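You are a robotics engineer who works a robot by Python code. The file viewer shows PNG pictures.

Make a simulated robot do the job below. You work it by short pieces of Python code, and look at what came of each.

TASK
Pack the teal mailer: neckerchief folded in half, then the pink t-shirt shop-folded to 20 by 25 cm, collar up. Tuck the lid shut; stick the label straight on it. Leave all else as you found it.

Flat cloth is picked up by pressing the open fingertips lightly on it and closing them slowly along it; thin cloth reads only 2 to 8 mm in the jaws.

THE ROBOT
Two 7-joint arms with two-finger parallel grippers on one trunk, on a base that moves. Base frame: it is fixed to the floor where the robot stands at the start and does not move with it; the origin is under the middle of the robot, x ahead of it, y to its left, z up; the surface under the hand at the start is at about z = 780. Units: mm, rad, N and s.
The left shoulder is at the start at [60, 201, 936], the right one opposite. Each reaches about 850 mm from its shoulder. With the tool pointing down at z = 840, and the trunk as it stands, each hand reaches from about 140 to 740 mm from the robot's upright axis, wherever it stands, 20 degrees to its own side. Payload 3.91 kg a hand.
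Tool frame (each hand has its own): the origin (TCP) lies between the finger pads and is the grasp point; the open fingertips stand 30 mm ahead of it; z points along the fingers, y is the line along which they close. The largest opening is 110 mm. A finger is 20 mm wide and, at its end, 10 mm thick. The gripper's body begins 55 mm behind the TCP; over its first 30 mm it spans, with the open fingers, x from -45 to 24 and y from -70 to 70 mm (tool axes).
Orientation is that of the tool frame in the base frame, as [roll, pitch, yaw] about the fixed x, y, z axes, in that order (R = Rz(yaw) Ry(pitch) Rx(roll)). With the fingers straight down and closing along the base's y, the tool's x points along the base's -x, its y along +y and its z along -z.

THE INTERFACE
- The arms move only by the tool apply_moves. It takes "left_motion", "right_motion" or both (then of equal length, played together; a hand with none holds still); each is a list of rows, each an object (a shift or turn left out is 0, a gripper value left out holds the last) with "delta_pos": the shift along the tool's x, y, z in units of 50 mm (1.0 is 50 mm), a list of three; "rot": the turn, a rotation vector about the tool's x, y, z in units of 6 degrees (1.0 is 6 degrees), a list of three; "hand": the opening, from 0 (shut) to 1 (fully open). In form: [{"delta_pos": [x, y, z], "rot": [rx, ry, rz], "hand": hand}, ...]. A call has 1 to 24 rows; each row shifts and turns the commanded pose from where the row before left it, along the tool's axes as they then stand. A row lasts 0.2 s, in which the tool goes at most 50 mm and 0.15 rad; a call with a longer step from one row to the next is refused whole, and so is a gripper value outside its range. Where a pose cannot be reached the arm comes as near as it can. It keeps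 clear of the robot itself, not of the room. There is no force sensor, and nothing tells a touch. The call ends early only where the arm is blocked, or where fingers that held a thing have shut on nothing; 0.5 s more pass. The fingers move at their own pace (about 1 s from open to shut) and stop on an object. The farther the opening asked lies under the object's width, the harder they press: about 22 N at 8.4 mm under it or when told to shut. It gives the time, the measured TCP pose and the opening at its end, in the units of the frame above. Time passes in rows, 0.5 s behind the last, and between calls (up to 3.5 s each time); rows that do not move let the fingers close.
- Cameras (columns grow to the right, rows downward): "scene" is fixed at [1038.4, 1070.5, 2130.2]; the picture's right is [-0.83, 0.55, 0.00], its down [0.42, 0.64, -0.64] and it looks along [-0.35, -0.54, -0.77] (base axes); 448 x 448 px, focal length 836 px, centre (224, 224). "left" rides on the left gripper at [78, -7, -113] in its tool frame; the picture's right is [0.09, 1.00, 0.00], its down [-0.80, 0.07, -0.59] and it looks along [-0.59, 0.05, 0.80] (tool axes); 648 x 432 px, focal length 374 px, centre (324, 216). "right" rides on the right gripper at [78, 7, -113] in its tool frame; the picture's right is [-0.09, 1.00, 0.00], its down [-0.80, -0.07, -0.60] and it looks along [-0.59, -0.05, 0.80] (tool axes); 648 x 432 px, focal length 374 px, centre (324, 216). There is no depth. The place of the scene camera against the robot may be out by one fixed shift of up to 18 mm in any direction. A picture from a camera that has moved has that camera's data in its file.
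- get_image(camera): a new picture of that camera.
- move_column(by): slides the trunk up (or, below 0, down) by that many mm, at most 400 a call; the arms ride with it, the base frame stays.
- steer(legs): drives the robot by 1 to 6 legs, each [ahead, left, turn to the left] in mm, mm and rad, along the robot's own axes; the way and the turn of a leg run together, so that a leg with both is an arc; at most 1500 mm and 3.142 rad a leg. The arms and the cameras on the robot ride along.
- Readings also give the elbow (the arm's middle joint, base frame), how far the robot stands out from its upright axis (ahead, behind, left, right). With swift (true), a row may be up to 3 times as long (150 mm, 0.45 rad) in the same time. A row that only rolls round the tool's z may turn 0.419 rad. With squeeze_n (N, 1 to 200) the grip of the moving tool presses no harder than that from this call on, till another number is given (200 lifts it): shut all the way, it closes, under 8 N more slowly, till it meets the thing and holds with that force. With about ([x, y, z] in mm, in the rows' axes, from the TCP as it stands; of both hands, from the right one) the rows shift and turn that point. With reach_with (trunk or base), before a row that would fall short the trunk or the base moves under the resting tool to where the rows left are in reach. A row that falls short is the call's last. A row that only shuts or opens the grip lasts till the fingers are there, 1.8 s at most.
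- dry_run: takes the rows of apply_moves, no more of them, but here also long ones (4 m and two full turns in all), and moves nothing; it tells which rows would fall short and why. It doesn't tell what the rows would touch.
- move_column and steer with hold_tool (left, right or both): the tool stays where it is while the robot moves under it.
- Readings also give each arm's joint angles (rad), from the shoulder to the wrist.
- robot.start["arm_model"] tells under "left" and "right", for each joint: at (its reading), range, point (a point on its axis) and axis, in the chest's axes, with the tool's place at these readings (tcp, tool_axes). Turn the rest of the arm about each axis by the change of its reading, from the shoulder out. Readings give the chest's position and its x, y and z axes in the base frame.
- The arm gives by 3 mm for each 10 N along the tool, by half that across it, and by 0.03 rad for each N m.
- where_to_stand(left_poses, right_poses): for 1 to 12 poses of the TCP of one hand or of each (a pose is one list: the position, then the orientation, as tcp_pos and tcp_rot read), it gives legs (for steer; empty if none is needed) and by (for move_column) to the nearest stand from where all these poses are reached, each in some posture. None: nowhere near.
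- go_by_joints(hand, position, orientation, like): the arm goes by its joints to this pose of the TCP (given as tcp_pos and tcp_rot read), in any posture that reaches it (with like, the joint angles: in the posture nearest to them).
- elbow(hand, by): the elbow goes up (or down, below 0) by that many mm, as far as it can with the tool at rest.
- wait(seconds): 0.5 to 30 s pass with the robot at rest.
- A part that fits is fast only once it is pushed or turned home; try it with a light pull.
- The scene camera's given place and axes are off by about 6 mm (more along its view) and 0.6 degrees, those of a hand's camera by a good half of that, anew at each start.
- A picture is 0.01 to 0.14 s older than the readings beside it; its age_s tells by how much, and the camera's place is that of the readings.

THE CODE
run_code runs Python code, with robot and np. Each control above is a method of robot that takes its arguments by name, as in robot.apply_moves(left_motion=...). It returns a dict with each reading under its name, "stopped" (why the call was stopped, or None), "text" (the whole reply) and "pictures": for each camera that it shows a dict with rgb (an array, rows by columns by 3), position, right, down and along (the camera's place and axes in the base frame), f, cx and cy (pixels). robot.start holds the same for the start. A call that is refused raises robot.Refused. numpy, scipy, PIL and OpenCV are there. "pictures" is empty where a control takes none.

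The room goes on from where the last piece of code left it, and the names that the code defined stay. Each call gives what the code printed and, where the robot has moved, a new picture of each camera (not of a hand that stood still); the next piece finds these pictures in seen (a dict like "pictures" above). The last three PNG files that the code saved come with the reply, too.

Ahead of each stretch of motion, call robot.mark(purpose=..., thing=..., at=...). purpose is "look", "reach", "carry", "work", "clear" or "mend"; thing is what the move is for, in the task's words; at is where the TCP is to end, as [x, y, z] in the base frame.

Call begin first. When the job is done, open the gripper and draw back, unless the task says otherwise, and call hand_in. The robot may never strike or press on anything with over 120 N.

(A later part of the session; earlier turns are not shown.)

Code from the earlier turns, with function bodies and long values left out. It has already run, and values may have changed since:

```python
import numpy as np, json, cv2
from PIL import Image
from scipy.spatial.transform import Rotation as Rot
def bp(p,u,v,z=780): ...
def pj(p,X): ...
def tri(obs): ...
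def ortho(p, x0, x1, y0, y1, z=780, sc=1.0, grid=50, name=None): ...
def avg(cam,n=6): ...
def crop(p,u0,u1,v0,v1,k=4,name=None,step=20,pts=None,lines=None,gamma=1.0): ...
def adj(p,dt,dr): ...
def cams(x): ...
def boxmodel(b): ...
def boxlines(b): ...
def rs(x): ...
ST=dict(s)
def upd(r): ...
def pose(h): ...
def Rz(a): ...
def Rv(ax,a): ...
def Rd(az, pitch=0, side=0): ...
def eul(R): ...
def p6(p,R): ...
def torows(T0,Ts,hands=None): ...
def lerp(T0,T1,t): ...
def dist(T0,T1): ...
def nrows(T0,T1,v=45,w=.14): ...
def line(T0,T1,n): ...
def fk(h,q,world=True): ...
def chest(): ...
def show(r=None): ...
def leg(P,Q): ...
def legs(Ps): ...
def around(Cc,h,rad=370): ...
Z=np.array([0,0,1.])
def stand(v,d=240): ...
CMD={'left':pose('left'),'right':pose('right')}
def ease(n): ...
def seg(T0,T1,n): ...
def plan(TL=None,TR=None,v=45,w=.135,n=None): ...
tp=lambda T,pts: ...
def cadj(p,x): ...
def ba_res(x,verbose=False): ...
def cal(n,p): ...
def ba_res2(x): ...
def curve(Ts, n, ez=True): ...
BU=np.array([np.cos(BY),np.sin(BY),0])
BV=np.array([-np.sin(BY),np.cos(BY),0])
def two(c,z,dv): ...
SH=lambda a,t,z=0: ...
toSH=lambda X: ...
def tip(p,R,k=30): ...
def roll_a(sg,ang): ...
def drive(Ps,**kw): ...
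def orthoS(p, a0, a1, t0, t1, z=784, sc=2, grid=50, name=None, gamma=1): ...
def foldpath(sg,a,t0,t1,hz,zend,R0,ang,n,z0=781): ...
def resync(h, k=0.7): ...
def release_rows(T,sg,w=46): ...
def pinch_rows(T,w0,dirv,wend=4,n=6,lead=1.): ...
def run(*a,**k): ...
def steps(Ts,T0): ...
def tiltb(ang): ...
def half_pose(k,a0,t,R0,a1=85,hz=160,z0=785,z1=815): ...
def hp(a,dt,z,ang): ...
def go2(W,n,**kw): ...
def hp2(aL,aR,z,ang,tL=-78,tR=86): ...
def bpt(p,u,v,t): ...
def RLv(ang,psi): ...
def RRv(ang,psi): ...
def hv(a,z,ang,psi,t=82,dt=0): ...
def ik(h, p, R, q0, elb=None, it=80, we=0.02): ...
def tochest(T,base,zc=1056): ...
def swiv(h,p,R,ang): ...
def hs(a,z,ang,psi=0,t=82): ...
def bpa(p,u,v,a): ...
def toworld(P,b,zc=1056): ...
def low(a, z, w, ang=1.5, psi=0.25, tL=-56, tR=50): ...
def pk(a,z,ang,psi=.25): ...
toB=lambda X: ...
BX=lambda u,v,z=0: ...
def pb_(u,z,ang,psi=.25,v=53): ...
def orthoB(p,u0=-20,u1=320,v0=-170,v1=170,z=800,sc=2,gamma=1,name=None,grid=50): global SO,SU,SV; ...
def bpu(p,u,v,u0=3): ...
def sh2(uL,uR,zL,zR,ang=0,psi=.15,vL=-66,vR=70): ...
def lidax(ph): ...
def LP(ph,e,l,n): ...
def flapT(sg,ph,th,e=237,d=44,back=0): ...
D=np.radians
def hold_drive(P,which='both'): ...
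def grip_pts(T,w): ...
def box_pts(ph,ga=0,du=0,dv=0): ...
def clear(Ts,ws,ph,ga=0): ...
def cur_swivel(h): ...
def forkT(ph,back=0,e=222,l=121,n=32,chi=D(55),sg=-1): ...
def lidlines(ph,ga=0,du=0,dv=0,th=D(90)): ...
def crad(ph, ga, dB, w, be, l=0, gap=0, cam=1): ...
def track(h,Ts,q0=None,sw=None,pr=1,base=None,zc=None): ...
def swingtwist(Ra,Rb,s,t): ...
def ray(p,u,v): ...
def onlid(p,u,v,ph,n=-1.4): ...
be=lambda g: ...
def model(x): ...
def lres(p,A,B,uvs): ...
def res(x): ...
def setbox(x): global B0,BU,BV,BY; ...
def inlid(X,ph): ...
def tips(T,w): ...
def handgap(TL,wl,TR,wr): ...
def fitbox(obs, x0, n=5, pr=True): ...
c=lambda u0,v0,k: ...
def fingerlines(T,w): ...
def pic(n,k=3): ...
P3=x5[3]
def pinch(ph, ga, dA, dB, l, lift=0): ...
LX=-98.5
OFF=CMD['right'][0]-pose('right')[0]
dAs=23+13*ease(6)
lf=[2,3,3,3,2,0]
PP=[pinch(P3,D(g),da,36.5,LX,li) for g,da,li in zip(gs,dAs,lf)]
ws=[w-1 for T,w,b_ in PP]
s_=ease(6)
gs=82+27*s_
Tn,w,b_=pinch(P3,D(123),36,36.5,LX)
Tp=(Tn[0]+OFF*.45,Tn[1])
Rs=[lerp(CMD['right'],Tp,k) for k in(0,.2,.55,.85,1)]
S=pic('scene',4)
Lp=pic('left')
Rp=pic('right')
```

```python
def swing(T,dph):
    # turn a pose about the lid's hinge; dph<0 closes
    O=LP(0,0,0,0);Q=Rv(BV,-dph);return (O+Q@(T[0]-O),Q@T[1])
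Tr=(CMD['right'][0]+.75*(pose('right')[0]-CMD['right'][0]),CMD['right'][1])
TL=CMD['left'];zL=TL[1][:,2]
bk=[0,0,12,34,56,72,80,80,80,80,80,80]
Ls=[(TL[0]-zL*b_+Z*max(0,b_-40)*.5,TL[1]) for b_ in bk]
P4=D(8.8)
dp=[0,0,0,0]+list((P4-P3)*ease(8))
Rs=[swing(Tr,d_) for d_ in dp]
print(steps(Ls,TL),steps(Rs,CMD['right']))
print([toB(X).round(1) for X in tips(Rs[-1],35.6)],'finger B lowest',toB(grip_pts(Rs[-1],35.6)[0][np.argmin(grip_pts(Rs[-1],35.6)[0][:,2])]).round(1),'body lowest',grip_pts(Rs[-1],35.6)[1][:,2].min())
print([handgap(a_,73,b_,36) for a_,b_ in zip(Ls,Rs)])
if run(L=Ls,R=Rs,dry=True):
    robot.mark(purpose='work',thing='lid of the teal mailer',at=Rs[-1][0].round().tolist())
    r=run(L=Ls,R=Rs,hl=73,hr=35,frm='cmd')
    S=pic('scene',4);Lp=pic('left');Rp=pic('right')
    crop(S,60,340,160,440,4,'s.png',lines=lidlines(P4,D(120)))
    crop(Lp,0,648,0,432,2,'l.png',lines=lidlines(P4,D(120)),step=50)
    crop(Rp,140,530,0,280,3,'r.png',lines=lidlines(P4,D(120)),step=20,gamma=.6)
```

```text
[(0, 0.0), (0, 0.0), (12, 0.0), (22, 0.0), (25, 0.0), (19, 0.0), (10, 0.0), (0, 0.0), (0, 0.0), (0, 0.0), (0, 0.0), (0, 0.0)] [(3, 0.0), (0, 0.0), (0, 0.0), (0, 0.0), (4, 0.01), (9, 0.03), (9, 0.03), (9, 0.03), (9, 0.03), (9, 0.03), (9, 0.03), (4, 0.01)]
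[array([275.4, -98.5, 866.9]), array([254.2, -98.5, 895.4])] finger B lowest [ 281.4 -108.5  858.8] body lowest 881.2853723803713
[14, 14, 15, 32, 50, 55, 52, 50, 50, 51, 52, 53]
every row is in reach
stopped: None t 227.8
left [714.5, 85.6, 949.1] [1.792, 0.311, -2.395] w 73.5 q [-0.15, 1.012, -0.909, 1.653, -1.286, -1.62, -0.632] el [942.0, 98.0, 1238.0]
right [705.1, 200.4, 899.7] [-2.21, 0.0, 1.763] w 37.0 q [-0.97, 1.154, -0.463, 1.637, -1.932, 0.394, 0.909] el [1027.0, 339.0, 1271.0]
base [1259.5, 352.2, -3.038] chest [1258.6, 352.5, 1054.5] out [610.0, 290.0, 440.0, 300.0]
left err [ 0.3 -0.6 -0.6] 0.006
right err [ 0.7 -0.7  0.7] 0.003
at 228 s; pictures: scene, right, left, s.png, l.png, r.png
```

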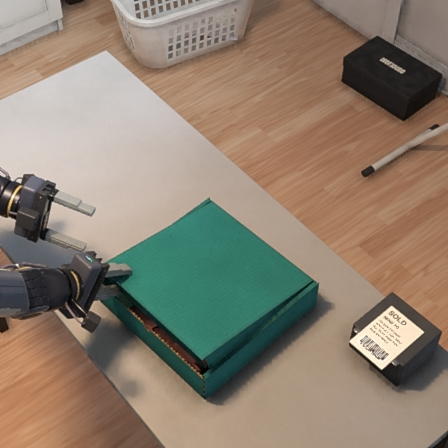

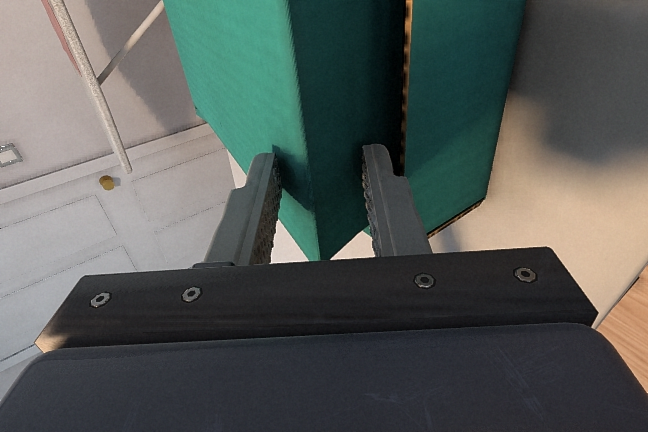

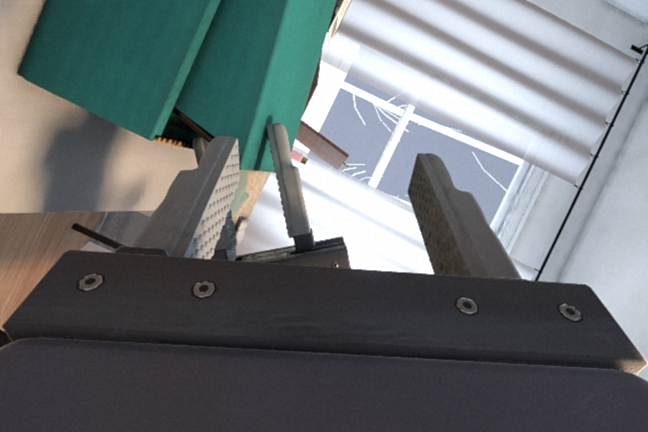

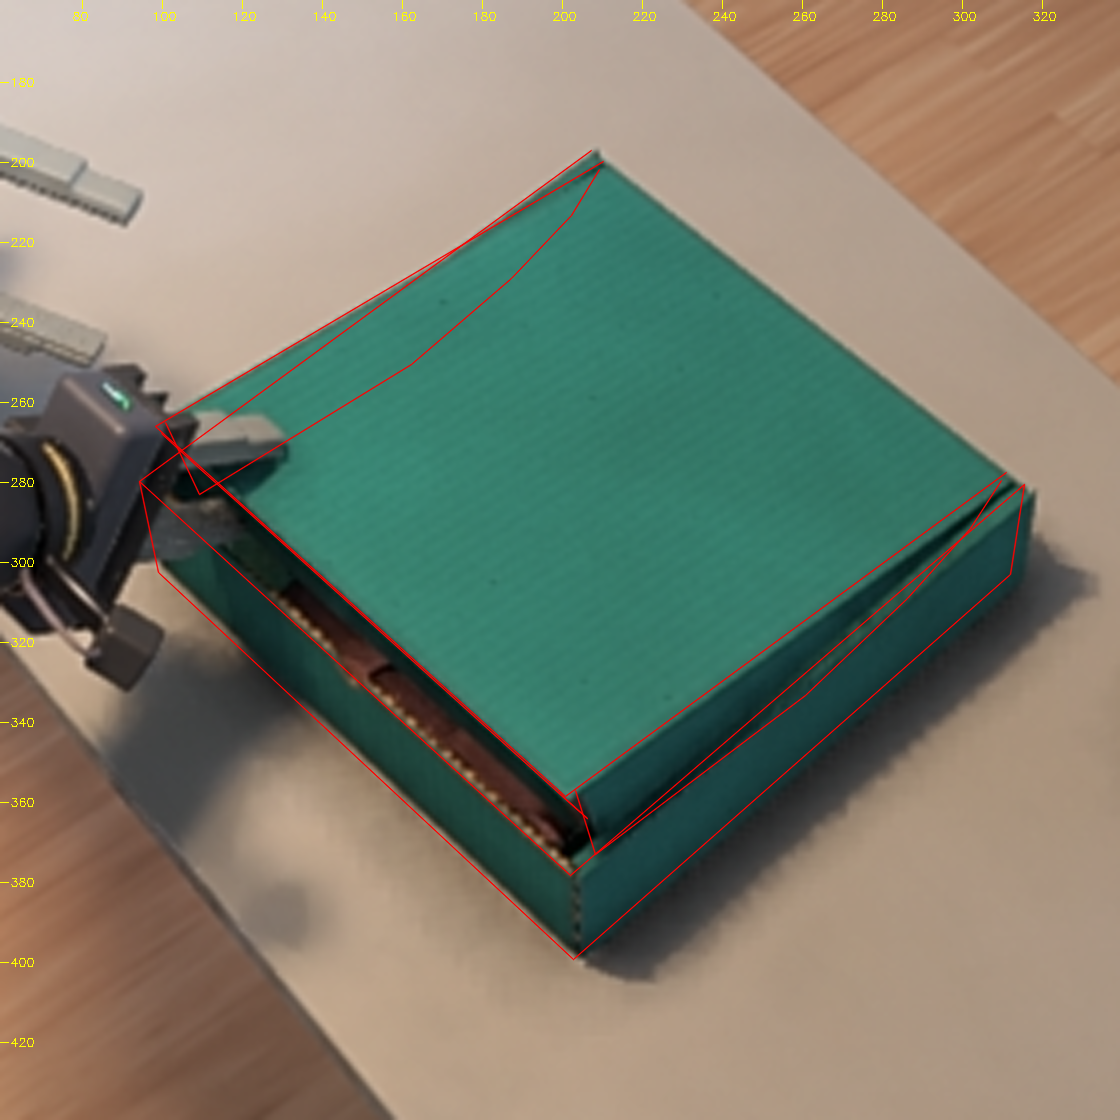

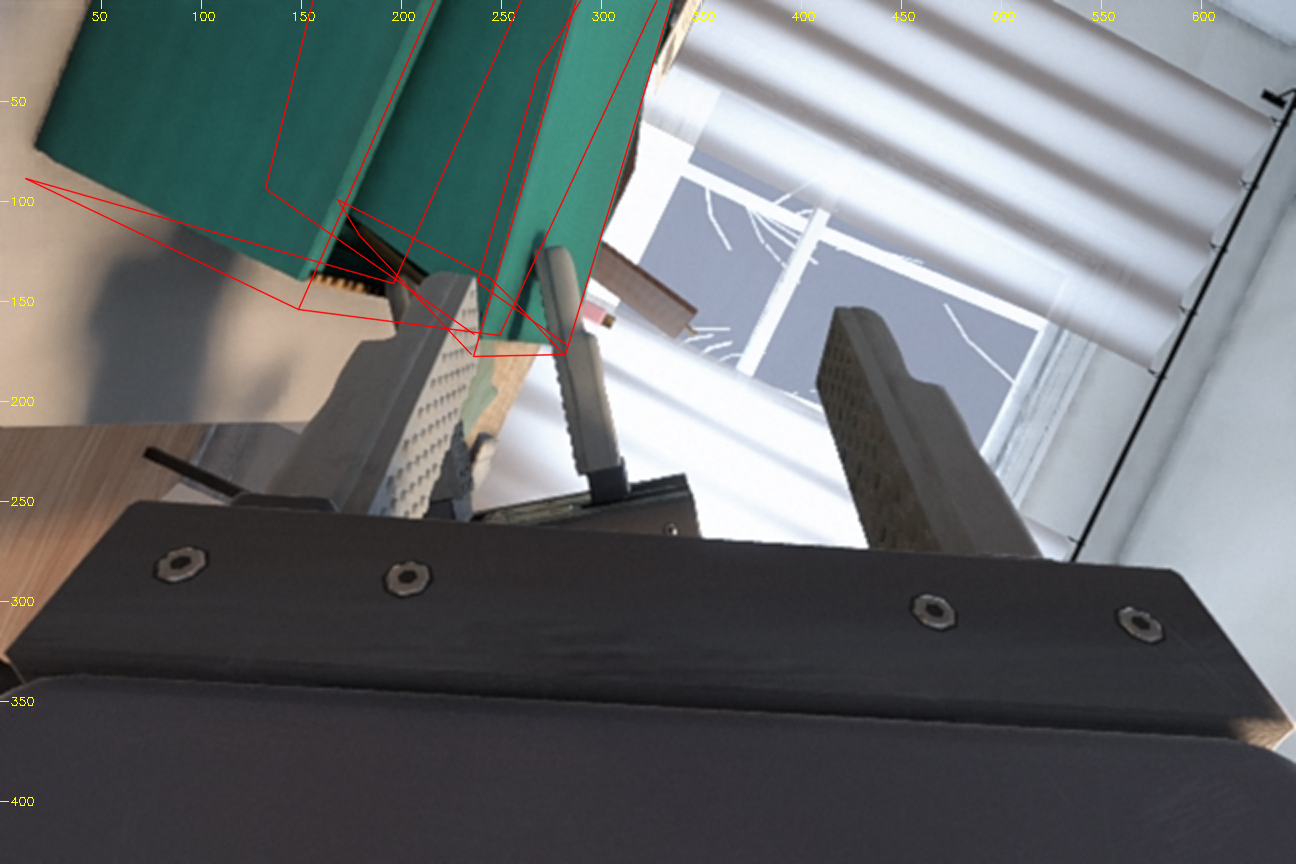

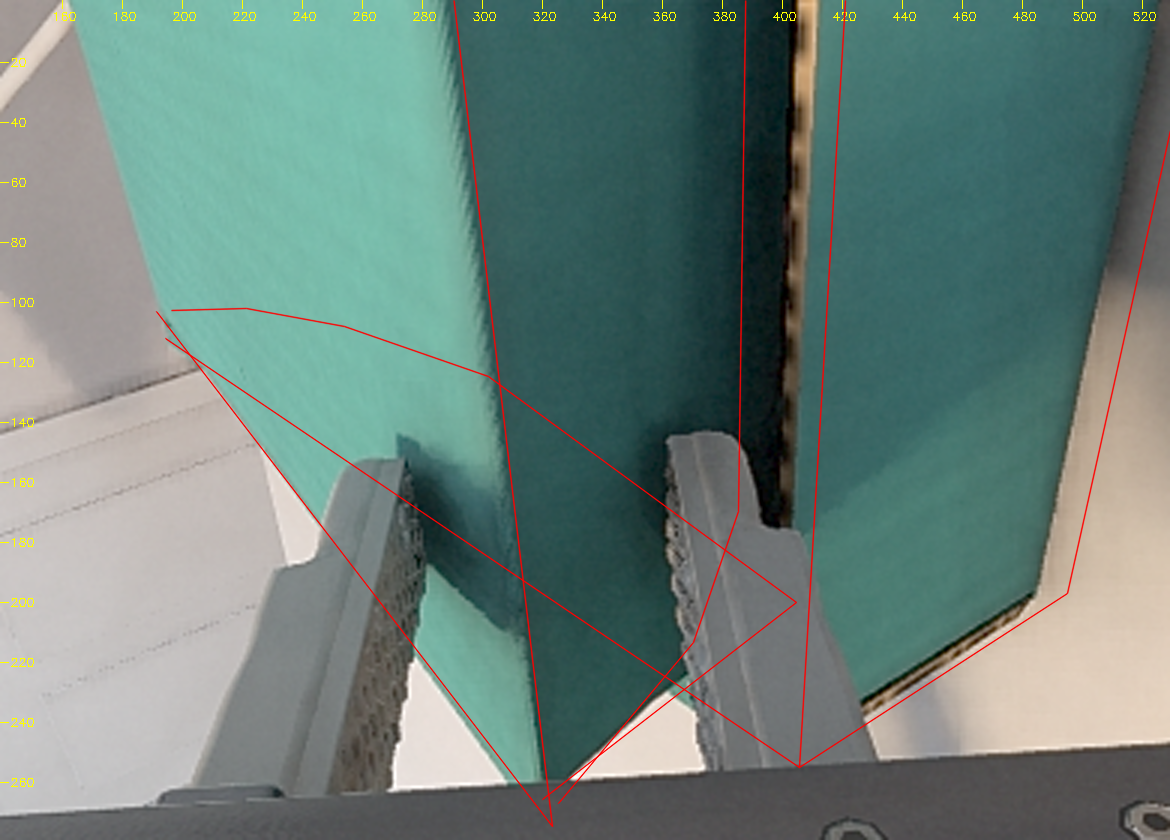

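```python
def thumb(ph,eA,w,be_,l):
    E,N=lidax(ph);z=-E*np.sin(be_)+N*np.cos(be_);yB=E*np.cos(be_)+N*np.sin(be_)
    R=np.array([BV,np.cross(z,BV),z]).T
    return tip(LP(ph,eA,l,-1.4)+yB*w/2,R)
print([inlid(X,P4) for X in tips(CMD['right'],36)],dist(thumb(P4,255.5,36,D(62.2),LX),CMD['right']))
bes=[58,51,44,37,31,27,25,25,25,25,25]
wsg=[36,37,41,48,55,60,60,60,60,60,60]
hr=[38.5,44,51,57,60,60,60,60,60,60,60]
phs=[8.8,8.7,8.5,8.2,7.5,6.2,4.5,2.8,1.2,.2,-.15]
Rs=[thumb(D(p),255.5-min(i,5)*.4,w,D(b_),LX) for i,(p,w,b_) in enumerate(zip(phs,wsg,bes))]
print(steps(Rs,CMD['right']))
for T,w in zip(Rs,wsg):
    F=np.array([toB(X) for X in grip_pts(T,w)[0]]);m=(F[:,0]>284)&(F[:,0]<298);print(toB(tips(T,w)[0]).round(),F[m,2].min().round() if m.any() else None,end=' | ')
if run(R=Rs,dry=True):
    robot.mark(purpose='work',thing='lid of the teal mailer',at=Rs[-1][0].round().tolist())
    r=run(R=Rs,hr=hr,frm='cmd')
    S=pic('scene',4);Lp=pic('left');Rp=pic('right')
    crop(S,80,340,180,420,4,'s.png',gamma=.8)
    crop(Lp,0,400,0,260,3,'l.png',step=50,gamma=.8)
    crop(Rp,0,648,0,300,2,'r.png',step=50,gamma=.7)
```

```text
[array([271.8, -98.2,  30.2]), array([255. , -98.2,  -1.6])] (np.float64(0.621447423066406), np.float64(0.0003594841723931905))
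[(2, 0.07), (3, 0.12), (2, 0.12), (1, 0.12), (2, 0.09), (5, 0.05), (7, 0.01), (9, 0.03), (8, 0.03), (5, 0.02), (2, 0.01)]
[278. -99. 868.] 861.0 | [282. -99. 870.] 863.0 | [287. -99. 870.] 864.0 | [296. -99. 870.] 870.0 | [304. -99. 868.] 963.0 | [310. -99. 862.] 963.0 | [311. -99. 855.] 956.0 | [311. -99. 846.] 943.0 | [311. -99. 837.] 930.0 | [310. -99. 832.] 920.0 | [310. -99. 830.] 918.0 | every row is in reach
stopped: None t 230.4
left [714.5, 85.7, 949.2] [1.792, 0.311, -2.395] w 73.5 q [-0.15, 1.011, -0.909, 1.655, -1.286, -1.62, -0.632] el [942.0, 98.0, 1238.0]
right [711.6, 201.7, 871.4] [-2.7, -0.002, 1.763] w 60.5 q [-0.574, 1.108, 0.019, 1.37, -0.923, 0.644, -0.41] el [939.0, 421.0, 1252.0]
base [1259.5, 352.2, -3.038] chest [1258.5, 352.6, 1053.8] out [610.0, 290.0, 440.0, 300.0]
right err [ 0.4 -0.4  1.3] 0.004
at 230 s; pictures: scene, right, s.png, l.png, r.png
```

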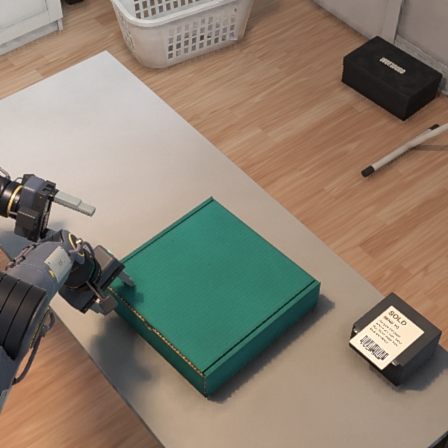

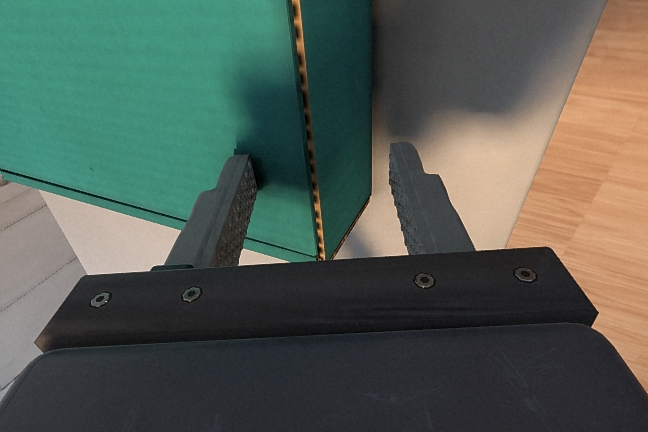

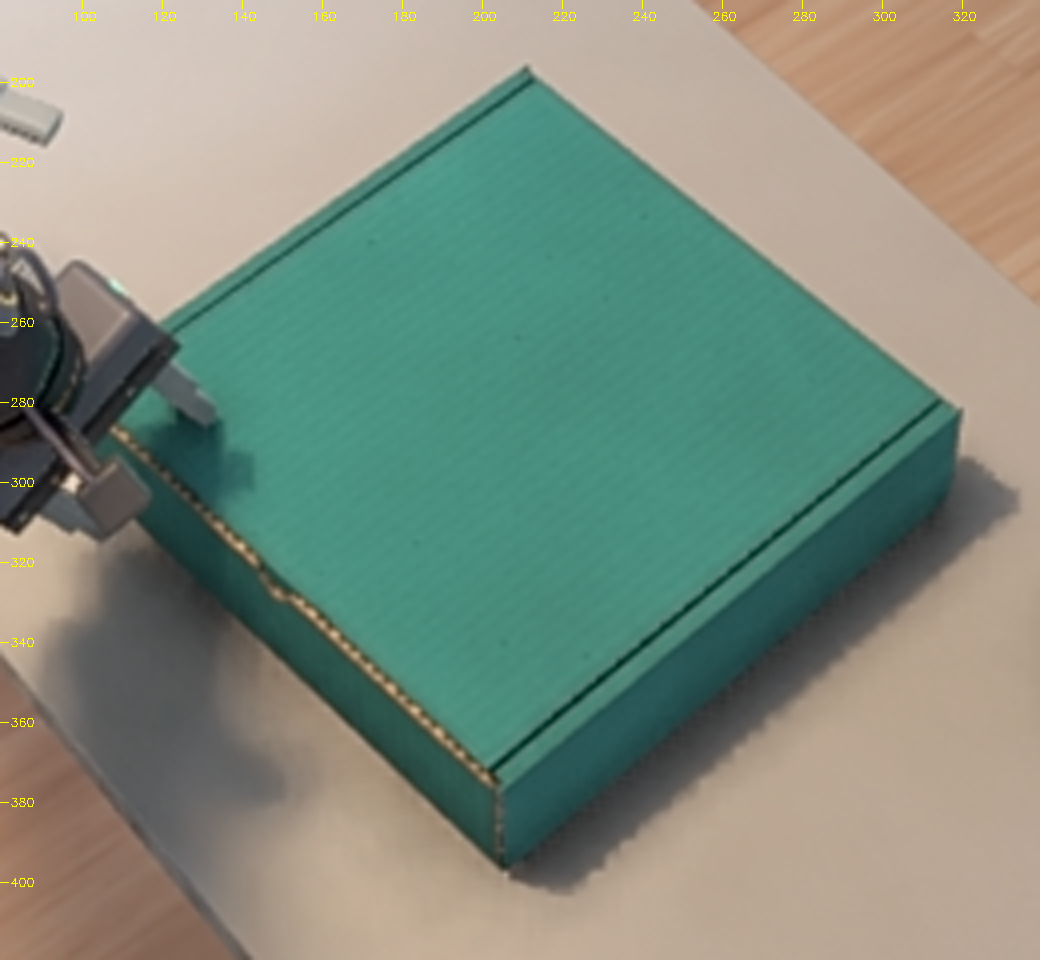

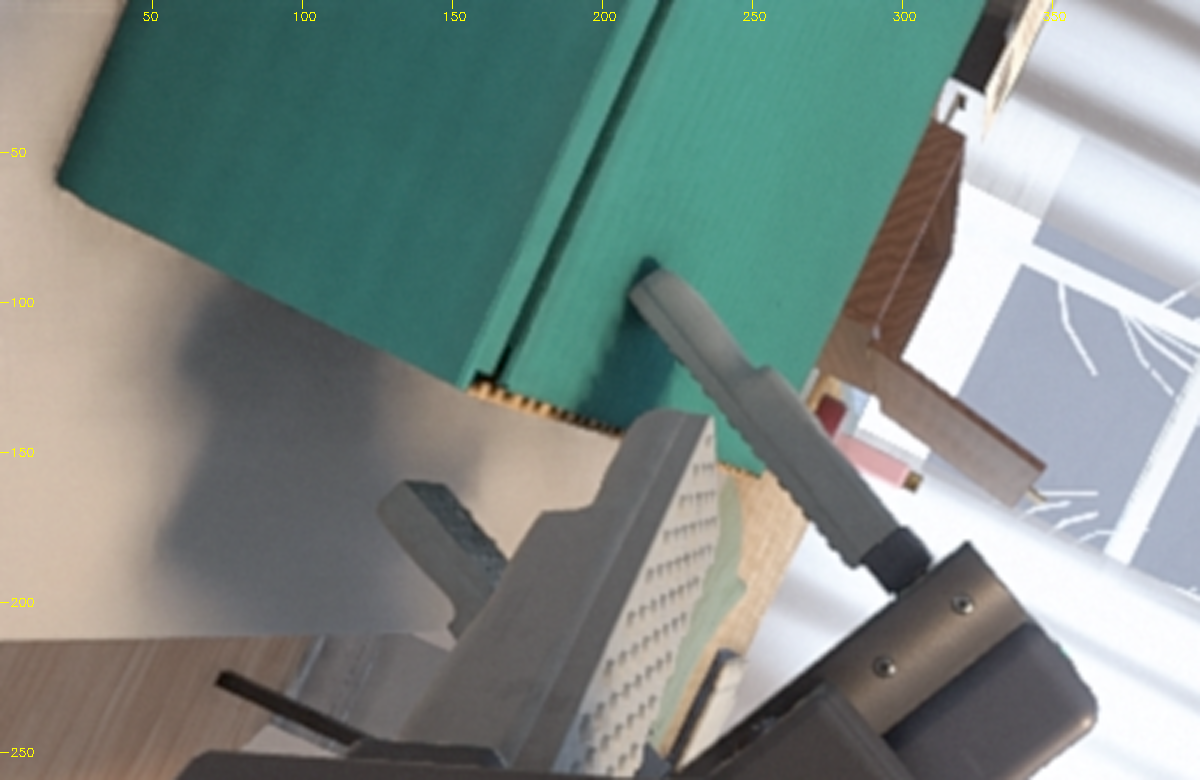

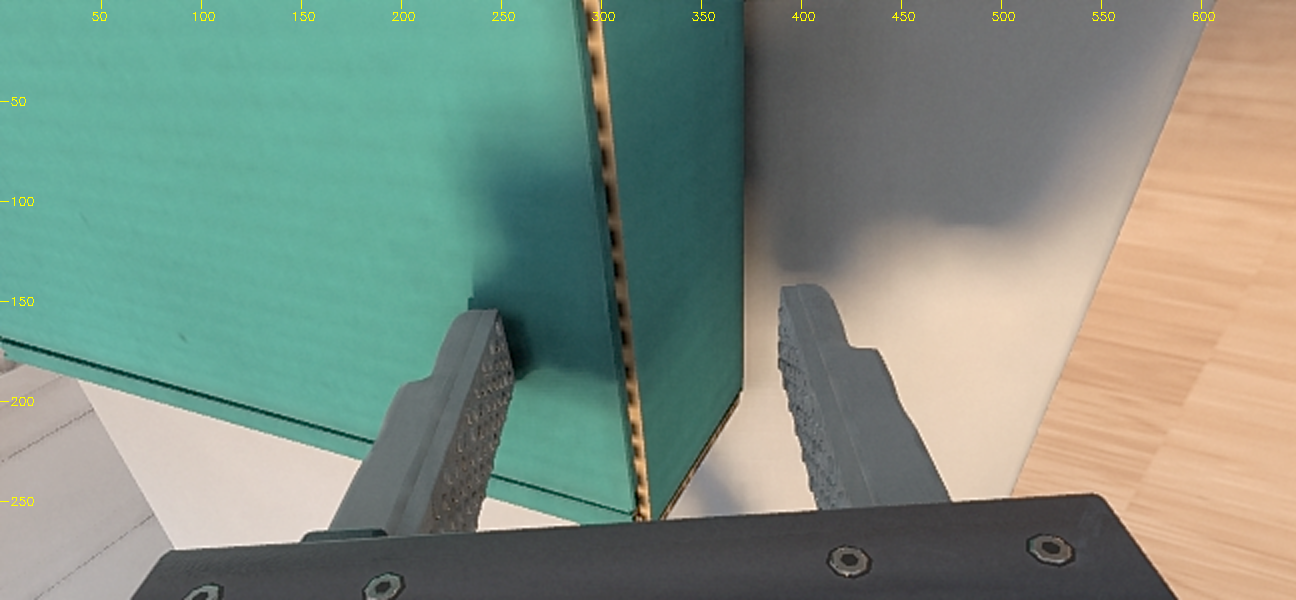

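```python
S=pic('scene',8)
crop(S,335,448,280,400,9,'s.png',step=10,gamma=.8)
a=c(80,180,4)
a3=c(0,0,2)
obs=[(S,lambda b,l,t:b(1,147,856),a(962,410),1),(S,lambda b,l,t:b(297,147,856),a(500,790),1),(S,lambda b,l,t:b(297,147,780),a(505,870),1),(S,lambda b,l,t:b(1,-147,856),a(529,66),1),(S,lambda b,l,t:b(1,147,780),a(948,498),1),
(S,lambda b,l,t:(b(1,-147,856),b(297,-147,856)),[a(175,316)],1),(S,lambda b,l,t:(b(297,-147,780),b(297,147,780)),[a(160,538)],1),
(Rp,lambda b,l,t:(b(297,-147,856),b(297,0,856)),[a3(602,4),a3(648,490)],.5),(Rp,lambda b,l,t:(b(297,-147,780),b(297,0,780)),[a3(745,10),a3(741,385)],.5),(Rp,lambda b,l,t:(b(1,-147,856),b(297,-147,856)),[a3(4,361),a3(360,460),a3(580,521)],.5),
(Lp,lambda b,l,t:b(297,-147,856),c(0,0,3)(465,390),.5),(Lp,lambda b,l,t:b(297,-147,780),c(0,0,3)(57,183),.5)]
xb=fitbox(obs,[-25,-10,.08,0,0]);x8=fitbox(obs,xb,8)
print('A tip',toB(tips(pose('right'),60.5)[1]))
```

```text
[-25.  -10.1] [3.7 0.  0. ] [] [-0.9 -1.7 -1.4 -1.4 -1.8 -0.5  1.6 -0.8 -0.8 -1.   0.3  0.1 -1.7 -2.1  1.   0.5 -2.6 -1.8 -1.2  0.5  1.4 -0.9  2. ]
[-26.4 -11.7] [  3.9 -57.4  -4.6] [-1.69  0.01 -0.02] [-0.7 -1.1 -0.5  0.4 -1.3  0.2  1.5 -2.  -1.  -1.3  0.2 -0.3 -0.2 -2.   0.5 -0.2 -1.  -1.4 -1.7  0.7  1.4 -1.4  0.8]
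A tip [255.88 -99.33 857.21]
at 230 s; pictures: s.png
```

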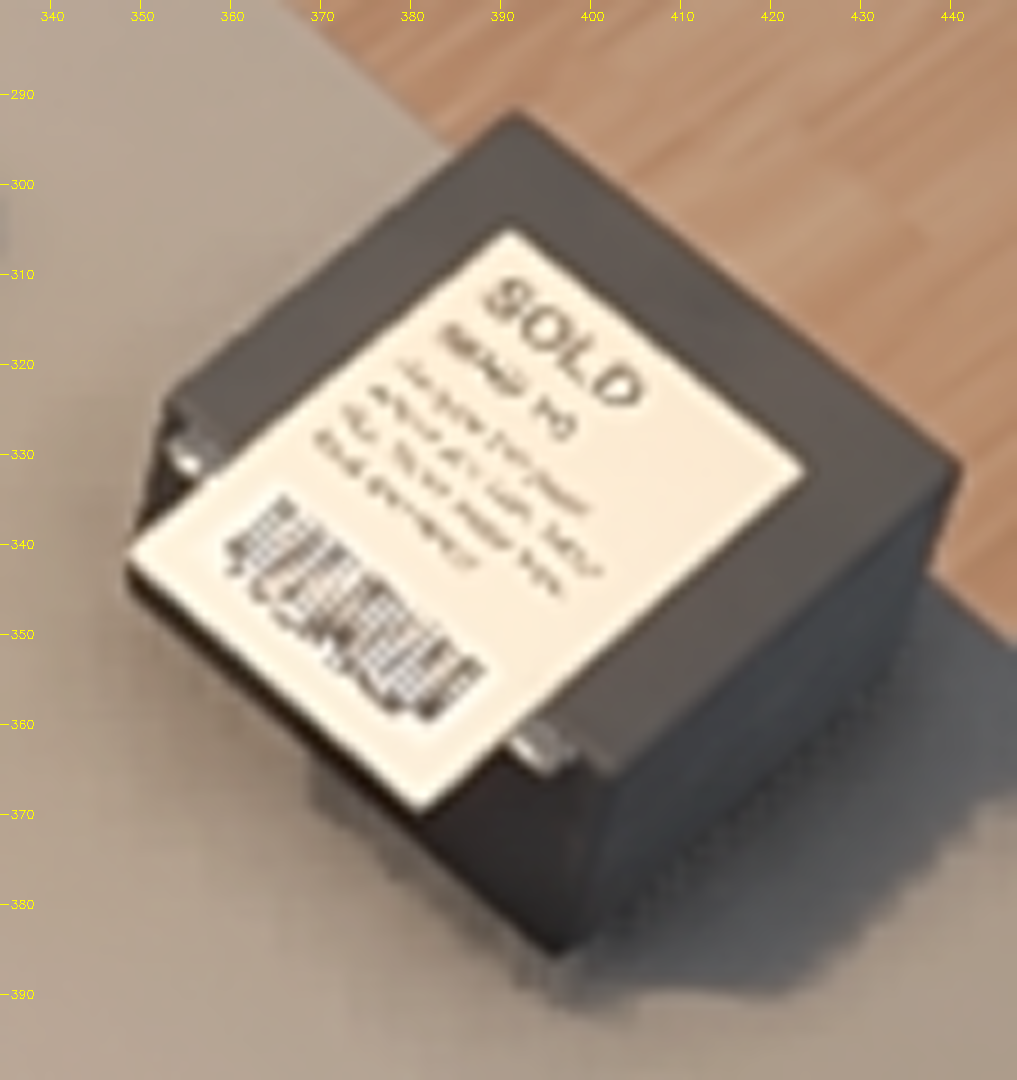

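```python
setbox(xb)
a=c(335,280,9)
lc=[a(511,228),a(806,470),a(422,813),a(126,552)]
for z in(850,853,856):
    Q=np.array([bp(S,*q,z) for q in lc]);print(z,Q[:,:2].round(1).tolist(),[round(float(np.linalg.norm(Q[i]-Q[(i+1)%4])),1) for i in range(4)])
Q=np.array([bp(S,*q,853) for q in lc])
d_=(Q[2]+Q[3]-Q[0]-Q[1]);LY=np.arctan2(d_[1],d_[0]);e_=Q[1]+Q[2]-Q[0]-Q[3];print('yaw',LY,np.arctan2(-e_[0],e_[1]))
LD=Rz(LY)[:,0];LV=Rz(LY)[:,1];LN=(Q[2]+Q[3])/2
for nm,q,z in[('bar L',a(192,470),849),('bar R',a(535,762),849),('top FR',a(608,772),852),('top FL',a(165,402),852),('top BR',a(963,467),852),('top BL',a(517,108),852),('bot FR',a(560,958),780),('bot FL',a(128,590),780)]:
    X=bp(S,*q,z)-LN;print(nm,round(X@LD,1),round(X@LV,1))
def labT(depth,pitch,dz=0,dv=0):
    # fingertips `depth` mm in from the label's near end, jaws closing up and down
    z=-LD*np.cos(pitch)-Z*np.sin(pitch);R=np.array([LV,np.cross(z,LV),z]).T
    return tip(LN-LD*depth+Z*dz+LV*dv,R)
Tq=labT(-35,D(12),dz=6)
print(Tq[0],grip_pts(Tq,30)[1][:,2].min(),grip_pts(labT(17,D(10)),4)[1][:,2].min())
Tc=CMD['right'];Td=(Tc[0]-Z*2.5,Tc[1])
way=[Td,(Tc[0]+Z*28+BU*8+BV*8,Tc[1]),(BX(285,60,935),lerp(Tc,Tq,.3)[1]),(BX(215,235,925),lerp(Tc,Tq,.68)[1]),(Tq[0]+LD*35+Z*18-LV*12,lerp(Tc,Tq,.95)[1]),Tq]
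Rs=[Td]+curve(way,18);print(steps(Rs,Tc))
print(clear(Rs,[60]*4+[30]*15,0,D(90)))
track('right',Rs+[labT(17,D(10))],pr=2)
run(R=Rs+[labT(17,D(10))],dry=True)
```

```text
B0 [392.6 246.5   0. ] BY 0.1652
850 [[289.5, 506.9], [278.8, 584.2], [394.2, 601.1], [404.6, 523.2]] [78.1, 116.6, 78.6, 116.3]
853 [[291.2, 508.1], [280.6, 585.3], [395.7, 602.1], [406.1, 524.4]] [77.9, 116.3, 78.4, 116.0]
856 [[292.9, 509.4], [282.3, 586.4], [397.2, 603.2], [407.5, 525.7]] [77.7, 116.1, 78.2, 115.8]
yaw 0.14293071657181652 0.1349292931906271
bar L -26.6 -44.7
bar R -26.8 45.3
top FR -34.0 57.1
top FL -32.8 -58.2
top BR -140.6 59.3
top BL -140.9 -58.2
bot FR -34.5 59.5
bot FL -33.3 -57.5
[464.58 572.44 865.24] 815.0491948732798 805.71720666192
[(2, 0.0), (17, 0.0), (23, 0.02), (25, 0.05), (32, 0.05), (35, 0.05), (35, 0.05), (31, 0.05), (30, 0.06), (31, 0.06), (31, 0.06), (31, 0.06), (30, 0.06), (28, 0.06), (29, 0.08), (32, 0.08), (31, 0.08), (29, 0.04), (15, 0.02)]
[(1, 69, 890), (13, 86, 907), (32, 105, 924), (32, 113, 931), (32, 117, 936), (35, 116, 938), (38, 112, 937), (39, 104, 933), (39, 95, 928), (38, 84, 923), (38, 72, 917), (45, 60, 910), (63, 52, 903), (84, 58, 896), (103, 69, 881), (121, 86, 860), (136, 101, 838), (146, 110, 822), (150, 113, 815)]
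0 [-0.57  1.12  0.02  1.37 -0.92  0.64 -0.41] 0.0 margin 0.94 J 2 el [ 935.  419. 1249.]
2 [-0.57  1.01  0.02  1.45 -0.92  0.65 -0.41] 0.0 margin 1.05 J 2 el [ 949.  438. 1276.]
4 [-0.58  0.9  -0.1   1.59 -1.05  0.5  -0.32] 0.0 margin 1.06 J 4 el [ 967.  461. 1302.]
6 [-0.59  0.82 -0.29  1.7  -1.25  0.3  -0.17] 0.0 margin 0.95 J 4 el [ 980.  477. 1317.]
8 [-0.5   0.79 -0.36  1.77 -1.99  0.21  0.49] 0.0 margin 0.87 J 5 el [ 973.  498. 1317.]
10 [-0.15  0.75 -0.08  1.77 -2.47  0.35  0.71] 0.0 margin 0.4 J 5 el [ 947.  576. 1297.]
12 [ 0.13  0.79  0.11  1.72 -2.79  0.41  0.83] 0.0 margin 0.07 J 5 el [ 932.  632. 1268.]
14 [ 0.35  0.89  0.27  1.61 -3.1   0.49  0.92] 0.0 margin -0.23 J 5 el [ 918.  680. 1222.]
16 [ 0.52  1.1   0.41  1.41 -3.42  0.57  1.02] 0.0 margin -0.56 J 5 el [ 900.  712. 1147.]
18 [ 0.53  1.25  0.46  1.18 -3.57  0.53  1.08] 0.0 margin -0.71 J 5 el [ 885.  707. 1099.]
19 [ 0.47  1.41  0.52  0.86 -3.72  0.4   1.17] 0.0 margin -0.86 J 5 el [ 868.  678. 1053.]
every row is in reach
at 230 s; pictures: scene
```

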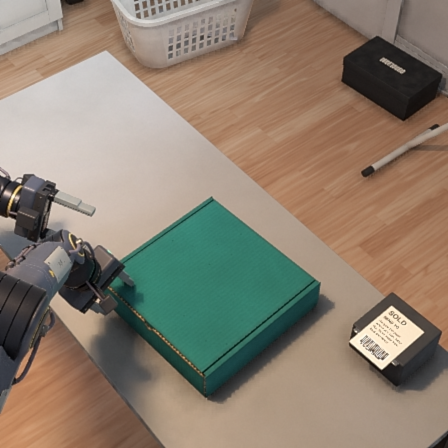

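```python
def plT(u,z,pitch,v=0):
    zz=-BU*np.cos(pitch)-Z*np.sin(pitch);R=np.array([BV,np.cross(zz,BV),zz]).T
    return tip(BX(u,v,z),R)
keys=[Tq,labT(17,D(10)),labT(-40,D(15),dz=60),plT(205,880,D(25))]
for sw in(-.3,0,.4,.8,1.2):
    print('sw',sw);track('right',keys,q0=[0.3,1.2,0.5,1.1,-2.6,0.5,0.8],sw=sw)
print(robot.where_to_stand(right_poses=[list(T[0])+list(Rot.from_matrix(T[1]).as_euler('xyz')) for T in keys])['text'])
```

```text
sw -0.3
0 [-0.05  1.31 -0.66  1.18 -3.45  0.77  2.05] 0.0 margin -0.59 J 5 el [ 854.  527. 1143.]
1 [ 0.02  1.44 -0.64  0.86 -3.46  0.63  2.09] 0.0 margin -0.59 J 5 el [ 844.  535. 1095.]
2 [-0.13  1.17 -0.71  1.27 -3.57  0.67  2.16] 0.0 margin -0.71 J 5 el [ 873.  522. 1193.]
3 [-0.82  1.25 -0.63  1.63 -2.63  0.53  1.58] 0.0 margin 0.23 J 5 el [ 981.  342. 1235.]
sw 0
0 [ 0.09  1.23 -0.37  1.18 -3.52  0.71  1.81] 0.0 margin -0.65 J 5 el [ 858.  581. 1151.]
1 [ 0.13  1.38 -0.35  0.86 -3.55  0.58  1.88] 0.0 margin -0.69 J 5 el [ 846.  575. 1101.]
2 [ 0.03  1.08 -0.39  1.27 -3.58  0.59  1.88] 0.0 margin -0.72 J 5 el [ 877.  579. 1202.]
3 [-0.62  1.15 -0.35  1.63 -2.54  0.65  1.24] 0.0 margin 0.33 J 5 el [ 943.  401. 1246.]
sw 0.4
0 [ 0.32  1.19  0.05  1.18 -3.57  0.62  1.46] 0.0 margin -0.71 J 5 el [ 869.  650. 1137.]
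1 [ 0.29  1.35  0.05  0.86 -3.66  0.51  1.58] 0.0 margin -0.79 J 5 el [ 853.  627. 1090.]
2 [ 0.29  1.04  0.06  1.27 -3.52  0.49  1.44] 0.0 margin -0.66 J 5 el [ 887.  653. 1187.]
3 [-0.32  1.11  0.07  1.63 -2.52  0.82  0.87] 0.0 margin 0.34 J 5 el [ 897.  480. 1227.]
sw 0.8
0 [ 0.54  1.25  0.47  1.18 -3.57  0.52  1.07] 0.0 margin -0.71 J 5 el [ 886.  708. 1098.]
1 [ 0.45  1.39  0.45  0.86 -3.72  0.42  1.25] 0.0 margin -0.86 J 5 el [ 865.  671. 1061.]
2 [ 0.53  1.11  0.51  1.27 -3.35  0.42  0.9 ] 0.0 margin -0.49 J 5 el [ 901.  715. 1144.]
3 [-0.02  1.19  0.48  1.63 -2.59  0.99  0.55] 0.0 margin 0.27 J 5 el [ 864.  551. 1175.]
sw 1.2
0 [ 0.71  1.38  0.85  1.18 -3.48  0.44  0.6 ] 0.0 margin -0.62 J 5 el [ 906.  745. 1040.]
1 [ 0.58  1.49  0.83  0.86 -3.7   0.32  0.84] 0.0 margin -0.84 J 5 el [ 880.  699. 1017.]
2 [ 0.72  1.25  0.91  1.27 -3.09  0.4   0.28] 0.0 margin -0.23 J 5 el [ 915.  755. 1080.]
3 [ 0.2   1.36  0.84  1.63 -2.71  1.14  0.25] 0.0 margin 0.16 J 5 el [ 849.  601. 1098.]
legs: [[75.0, 0.0, 0.0]]
by: 0.0
at 230 s; pictures: scene
```

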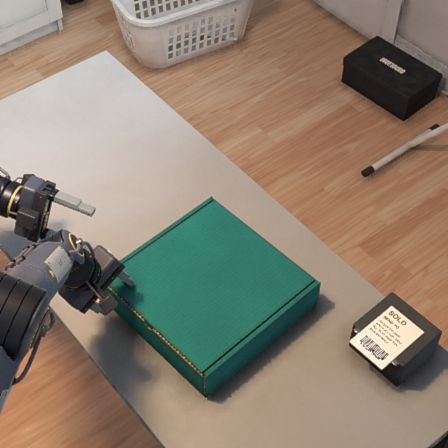

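```python
base=ST['robot x, y, heading'];zc=ST['chest position'][2]
def fkw(h,q):
    P,T,pts,ax=fk(h,q);Rb=Rz(base[2]);return (toworld(P,base,zc),Rb@T)
Tu=(Tc[0]+Z*62+BV*30+BU*5,Tc[1])
Tv=labT(-62,D(20),dz=48)
qa=track('right',[Tu])[-1]
qb=track('right',[Tv],q0=[0.2,1.1,-0.1,1.3,-0.4,-0.5,-1.5],sw=.2)[-1]
Ts=[fkw('right',qa+(qb-qa)*k) for k in np.linspace(0,1,9)]
print([toB(T[0]).round().tolist() for T in Ts]);print(clear(Ts,[60]*9,0,D(90)))
track('right',[Tq,labT(17,D(10)),labT(-40,D(15),dz=60),plT(205,920,D(25),v=150),plT(205,880,D(25)),plT(190,880,D(38))],q0=qb,sw=.2);
```

```text
0 [-0.53  0.95  0.07  1.44 -0.88  0.72 -0.51] 0.0 margin 1.11 J 2 el [ 950.  462. 1287.]
0 [ 0.15  1.   -0.17  1.35 -0.42 -0.49 -1.48] 0.0 margin 1.06 J 2 el [ 890.  620. 1212.]
[[312.0, -66.0, 932.0], [282.0, -42.0, 920.0], [252.0, -12.0, 911.0], [223.0, 24.0, 906.0], [196.0, 68.0, 902.0], [174.0, 119.0, 902.0], [158.0, 178.0, 903.0], [150.0, 241.0, 906.0], [150.0, 309.0, 911.0]]
[(46, 130, 955), (19, 102, 938), (8, 75, 922), (0, 52, 908), (0, 39, 895), (0, 29, 885), (12, 30, 877), (79, 55, 872), (151, 116, 870)]
0 [ 0.2   1.2  -0.16  1.18 -0.41 -0.67 -1.5 ] 0.0 margin 0.86 J 2 el [ 862.  616. 1147.]
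1 [ 0.21  1.36 -0.15  0.86 -0.47 -0.55 -1.41] 0.0 margin 0.7 J 2 el [ 849.  601. 1098.]
2 [ 0.15  1.05 -0.17  1.27 -0.42 -0.54 -1.48] 0.0 margin 1.01 J 2 el [ 882.  617. 1198.]
3 [-0.22  0.86 -0.2   1.78  0.19 -0.61 -1.89] 0.0 margin 0.87 J 4 el [ 929.  546. 1281.]
4 [-0.47  1.12 -0.14  1.63  0.62 -0.74 -2.1 ] 0.0 margin 0.9 J 7 el [ 919.  441. 1241.]
5 [-0.47  1.07 -0.14  1.47  1.13 -0.44 -2.61] 0.0 margin 0.39 J 7 el [ 923.  450. 1251.]
at 230 s; pictures: none, as the robot has not moved
```

```python
Tu=(BX(268,190,955),lerp(Tc,Tv,.3)[1])
way=[Td,(Tc[0]+Z*32+BU*4+BV*10,Tc[1]),(BX(292,10,940),lerp(Tc,Tv,.1)[1]),Tu]
Rs=[Td]+curve(way,10);print(steps(Rs,Tc));print(clear(Rs,[60]*4+[30]*7,0,D(90)))
qa=track('right',Rs,pr=5)[-1]
Ts=[fkw('right',qa+(qb-qa)*k) for k in np.linspace(0,1,7)]
print([toB(T[0]).round().tolist() for T in Ts]);print(clear(Ts,[30]*7,0,D(90)))
run(R=Rs,dry=True)
```

```text
[(2, 0.0), (20, 0.0), (29, 0.01), (36, 0.03), (41, 0.03), (36, 0.03), (35, 0.03), (36, 0.03), (36, 0.03), (37, 0.03), (19, 0.02)]
[(1, 69, 890), (16, 88, 910), (31, 110, 933), (36, 121, 946), (43, 124, 954), (47, 125, 957), (52, 124, 959), (55, 123, 960), (58, 121, 960), (61, 118, 959), (68, 116, 958)]
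0 [-0.57  1.12  0.02  1.37 -0.92  0.64 -0.41] 0.0 margin 0.94 J 2 el [ 935.  419. 1249.]
5 [-0.4   0.81 -0.01  1.58 -0.97  0.54 -0.56] 0.0 margin 1.07 J 4 el [ 956.  515. 1306.]
10 [-0.09  0.65 -0.05  1.68 -1.05  0.27 -0.75] 0.0 margin 0.97 J 4 el [ 970.  600. 1314.]
[[268.0, 190.0, 955.0], [246.0, 195.0, 943.0], [222.0, 206.0, 933.0], [200.0, 223.0, 926.0], [180.0, 246.0, 920.0], [163.0, 275.0, 915.0], [150.0, 309.0, 911.0]]
[(68, 116, 958), (60, 94, 940), (60, 76, 923), (70, 68, 908), (90, 72, 894), (118, 89, 881), (152, 116, 870)]
every row is in reach
at 230 s; pictures: scene
```

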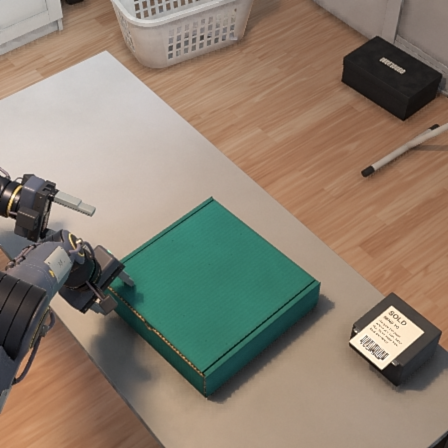

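```python
robot.mark(purpose='work',thing='lid of the teal mailer',at=Td[0].round().tolist())
r=run(R=[Td],hr=60,frm='cmd');print('A tip',toB(tips(pose('right'),60.5)[1]))
L1=pic('left')
robot.mark(purpose='reach',thing='label',at=Tv[0].round().tolist())
r=run(R=Rs[1:],hr=[60,60,50,40,30,30,30,30,30,30],frm='cmd')
r=upd(robot.go_by_joints(hand='right',position=Tv[0].tolist(),orientation=Rot.from_matrix(Tv[1]).as_euler('xyz').tolist(),like=qb.tolist()))
CMD['right']=Tv;show(r);print(pose('right')[0]-Tv[0],dist(pose('right'),Tv))
S=pic('scene',4);Lp=pic('left');Rp=pic('right')
Image.fromarray(np.hstack([crop(L1,120,280,60,180,4,gamma=.8),crop(Lp,120,280,60,180,4,gamma=.8)])).save('l.png')
crop(Rp,0,648,0,432,2,'r.png',step=50,lines=[list(Q)+[Q[0]]])
crop(S,80,448,170,430,3,'s.png',gamma=.8)
```

```text
stopped: None t 230.9
left [714.6, 85.8, 949.3] [1.792, 0.311, -2.395] w 73.5 q [-0.15, 1.011, -0.909, 1.655, -1.286, -1.62, -0.632] el [942.0, 98.0, 1238.0]
right [711.6, 201.6, 869.6] [-2.7, -0.002, 1.763] w 60.5 q [-0.574, 1.112, 0.016, 1.37, -0.925, 0.641, -0.407] el [938.0, 420.0, 1251.0]
base [1259.5, 352.2, -3.038] chest [1258.7, 352.6, 1053.8] out [610.0, 290.0, 440.0, 300.0]
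right err [ 0.4 -0.5  2. ] 0.004
A tip [267.09 -97.77 855.41]
stopped: None t 233.3
left [714.5, 86.4, 949.5] [1.792, 0.309, -2.395] w 73.5 q [-0.152, 1.011, -0.909, 1.655, -1.286, -1.62, -0.632] el [942.0, 98.0, 1238.0]
right [626.2, 478.1, 956.0] [-2.464, -0.003, 1.745] w 30.1 q [-0.113, 0.641, -0.073, 1.686, -1.047, 0.264, -0.75] el [974.0, 599.0, 1316.0]
base [1259.5, 352.2, -3.038] chest [1258.4, 353.3, 1053.8] out [660.0, 290.0, 440.0, 340.0]
right err [0.5 0.1 1. ] 0.004
stopped: None t 235.4
left [714.4, 86.7, 949.4] [1.792, 0.309, -2.395] w 73.5 q [-0.15, 1.011, -0.909, 1.655, -1.286, -1.621, -0.632] el [942.0, 98.0, 1238.0]
right [490.2, 576.4, 911.2] [-1.922, 0.004, 1.716] w 30.1 q [0.134, 0.993, -0.19, 1.36, -0.433, -0.492, -1.454] el [892.0, 618.0, 1215.0]
base [1259.5, 352.2, -3.038] chest [1258.0, 353.6, 1054.1] out [780.0, 290.0, 440.0, 410.0]
[ 0.04  0.28 -0.06] (np.float64(0.2878865007221463), np.float64(0.0050750408837757326))
at 235 s; pictures: scene, right, l.png, r.png, s.png
```

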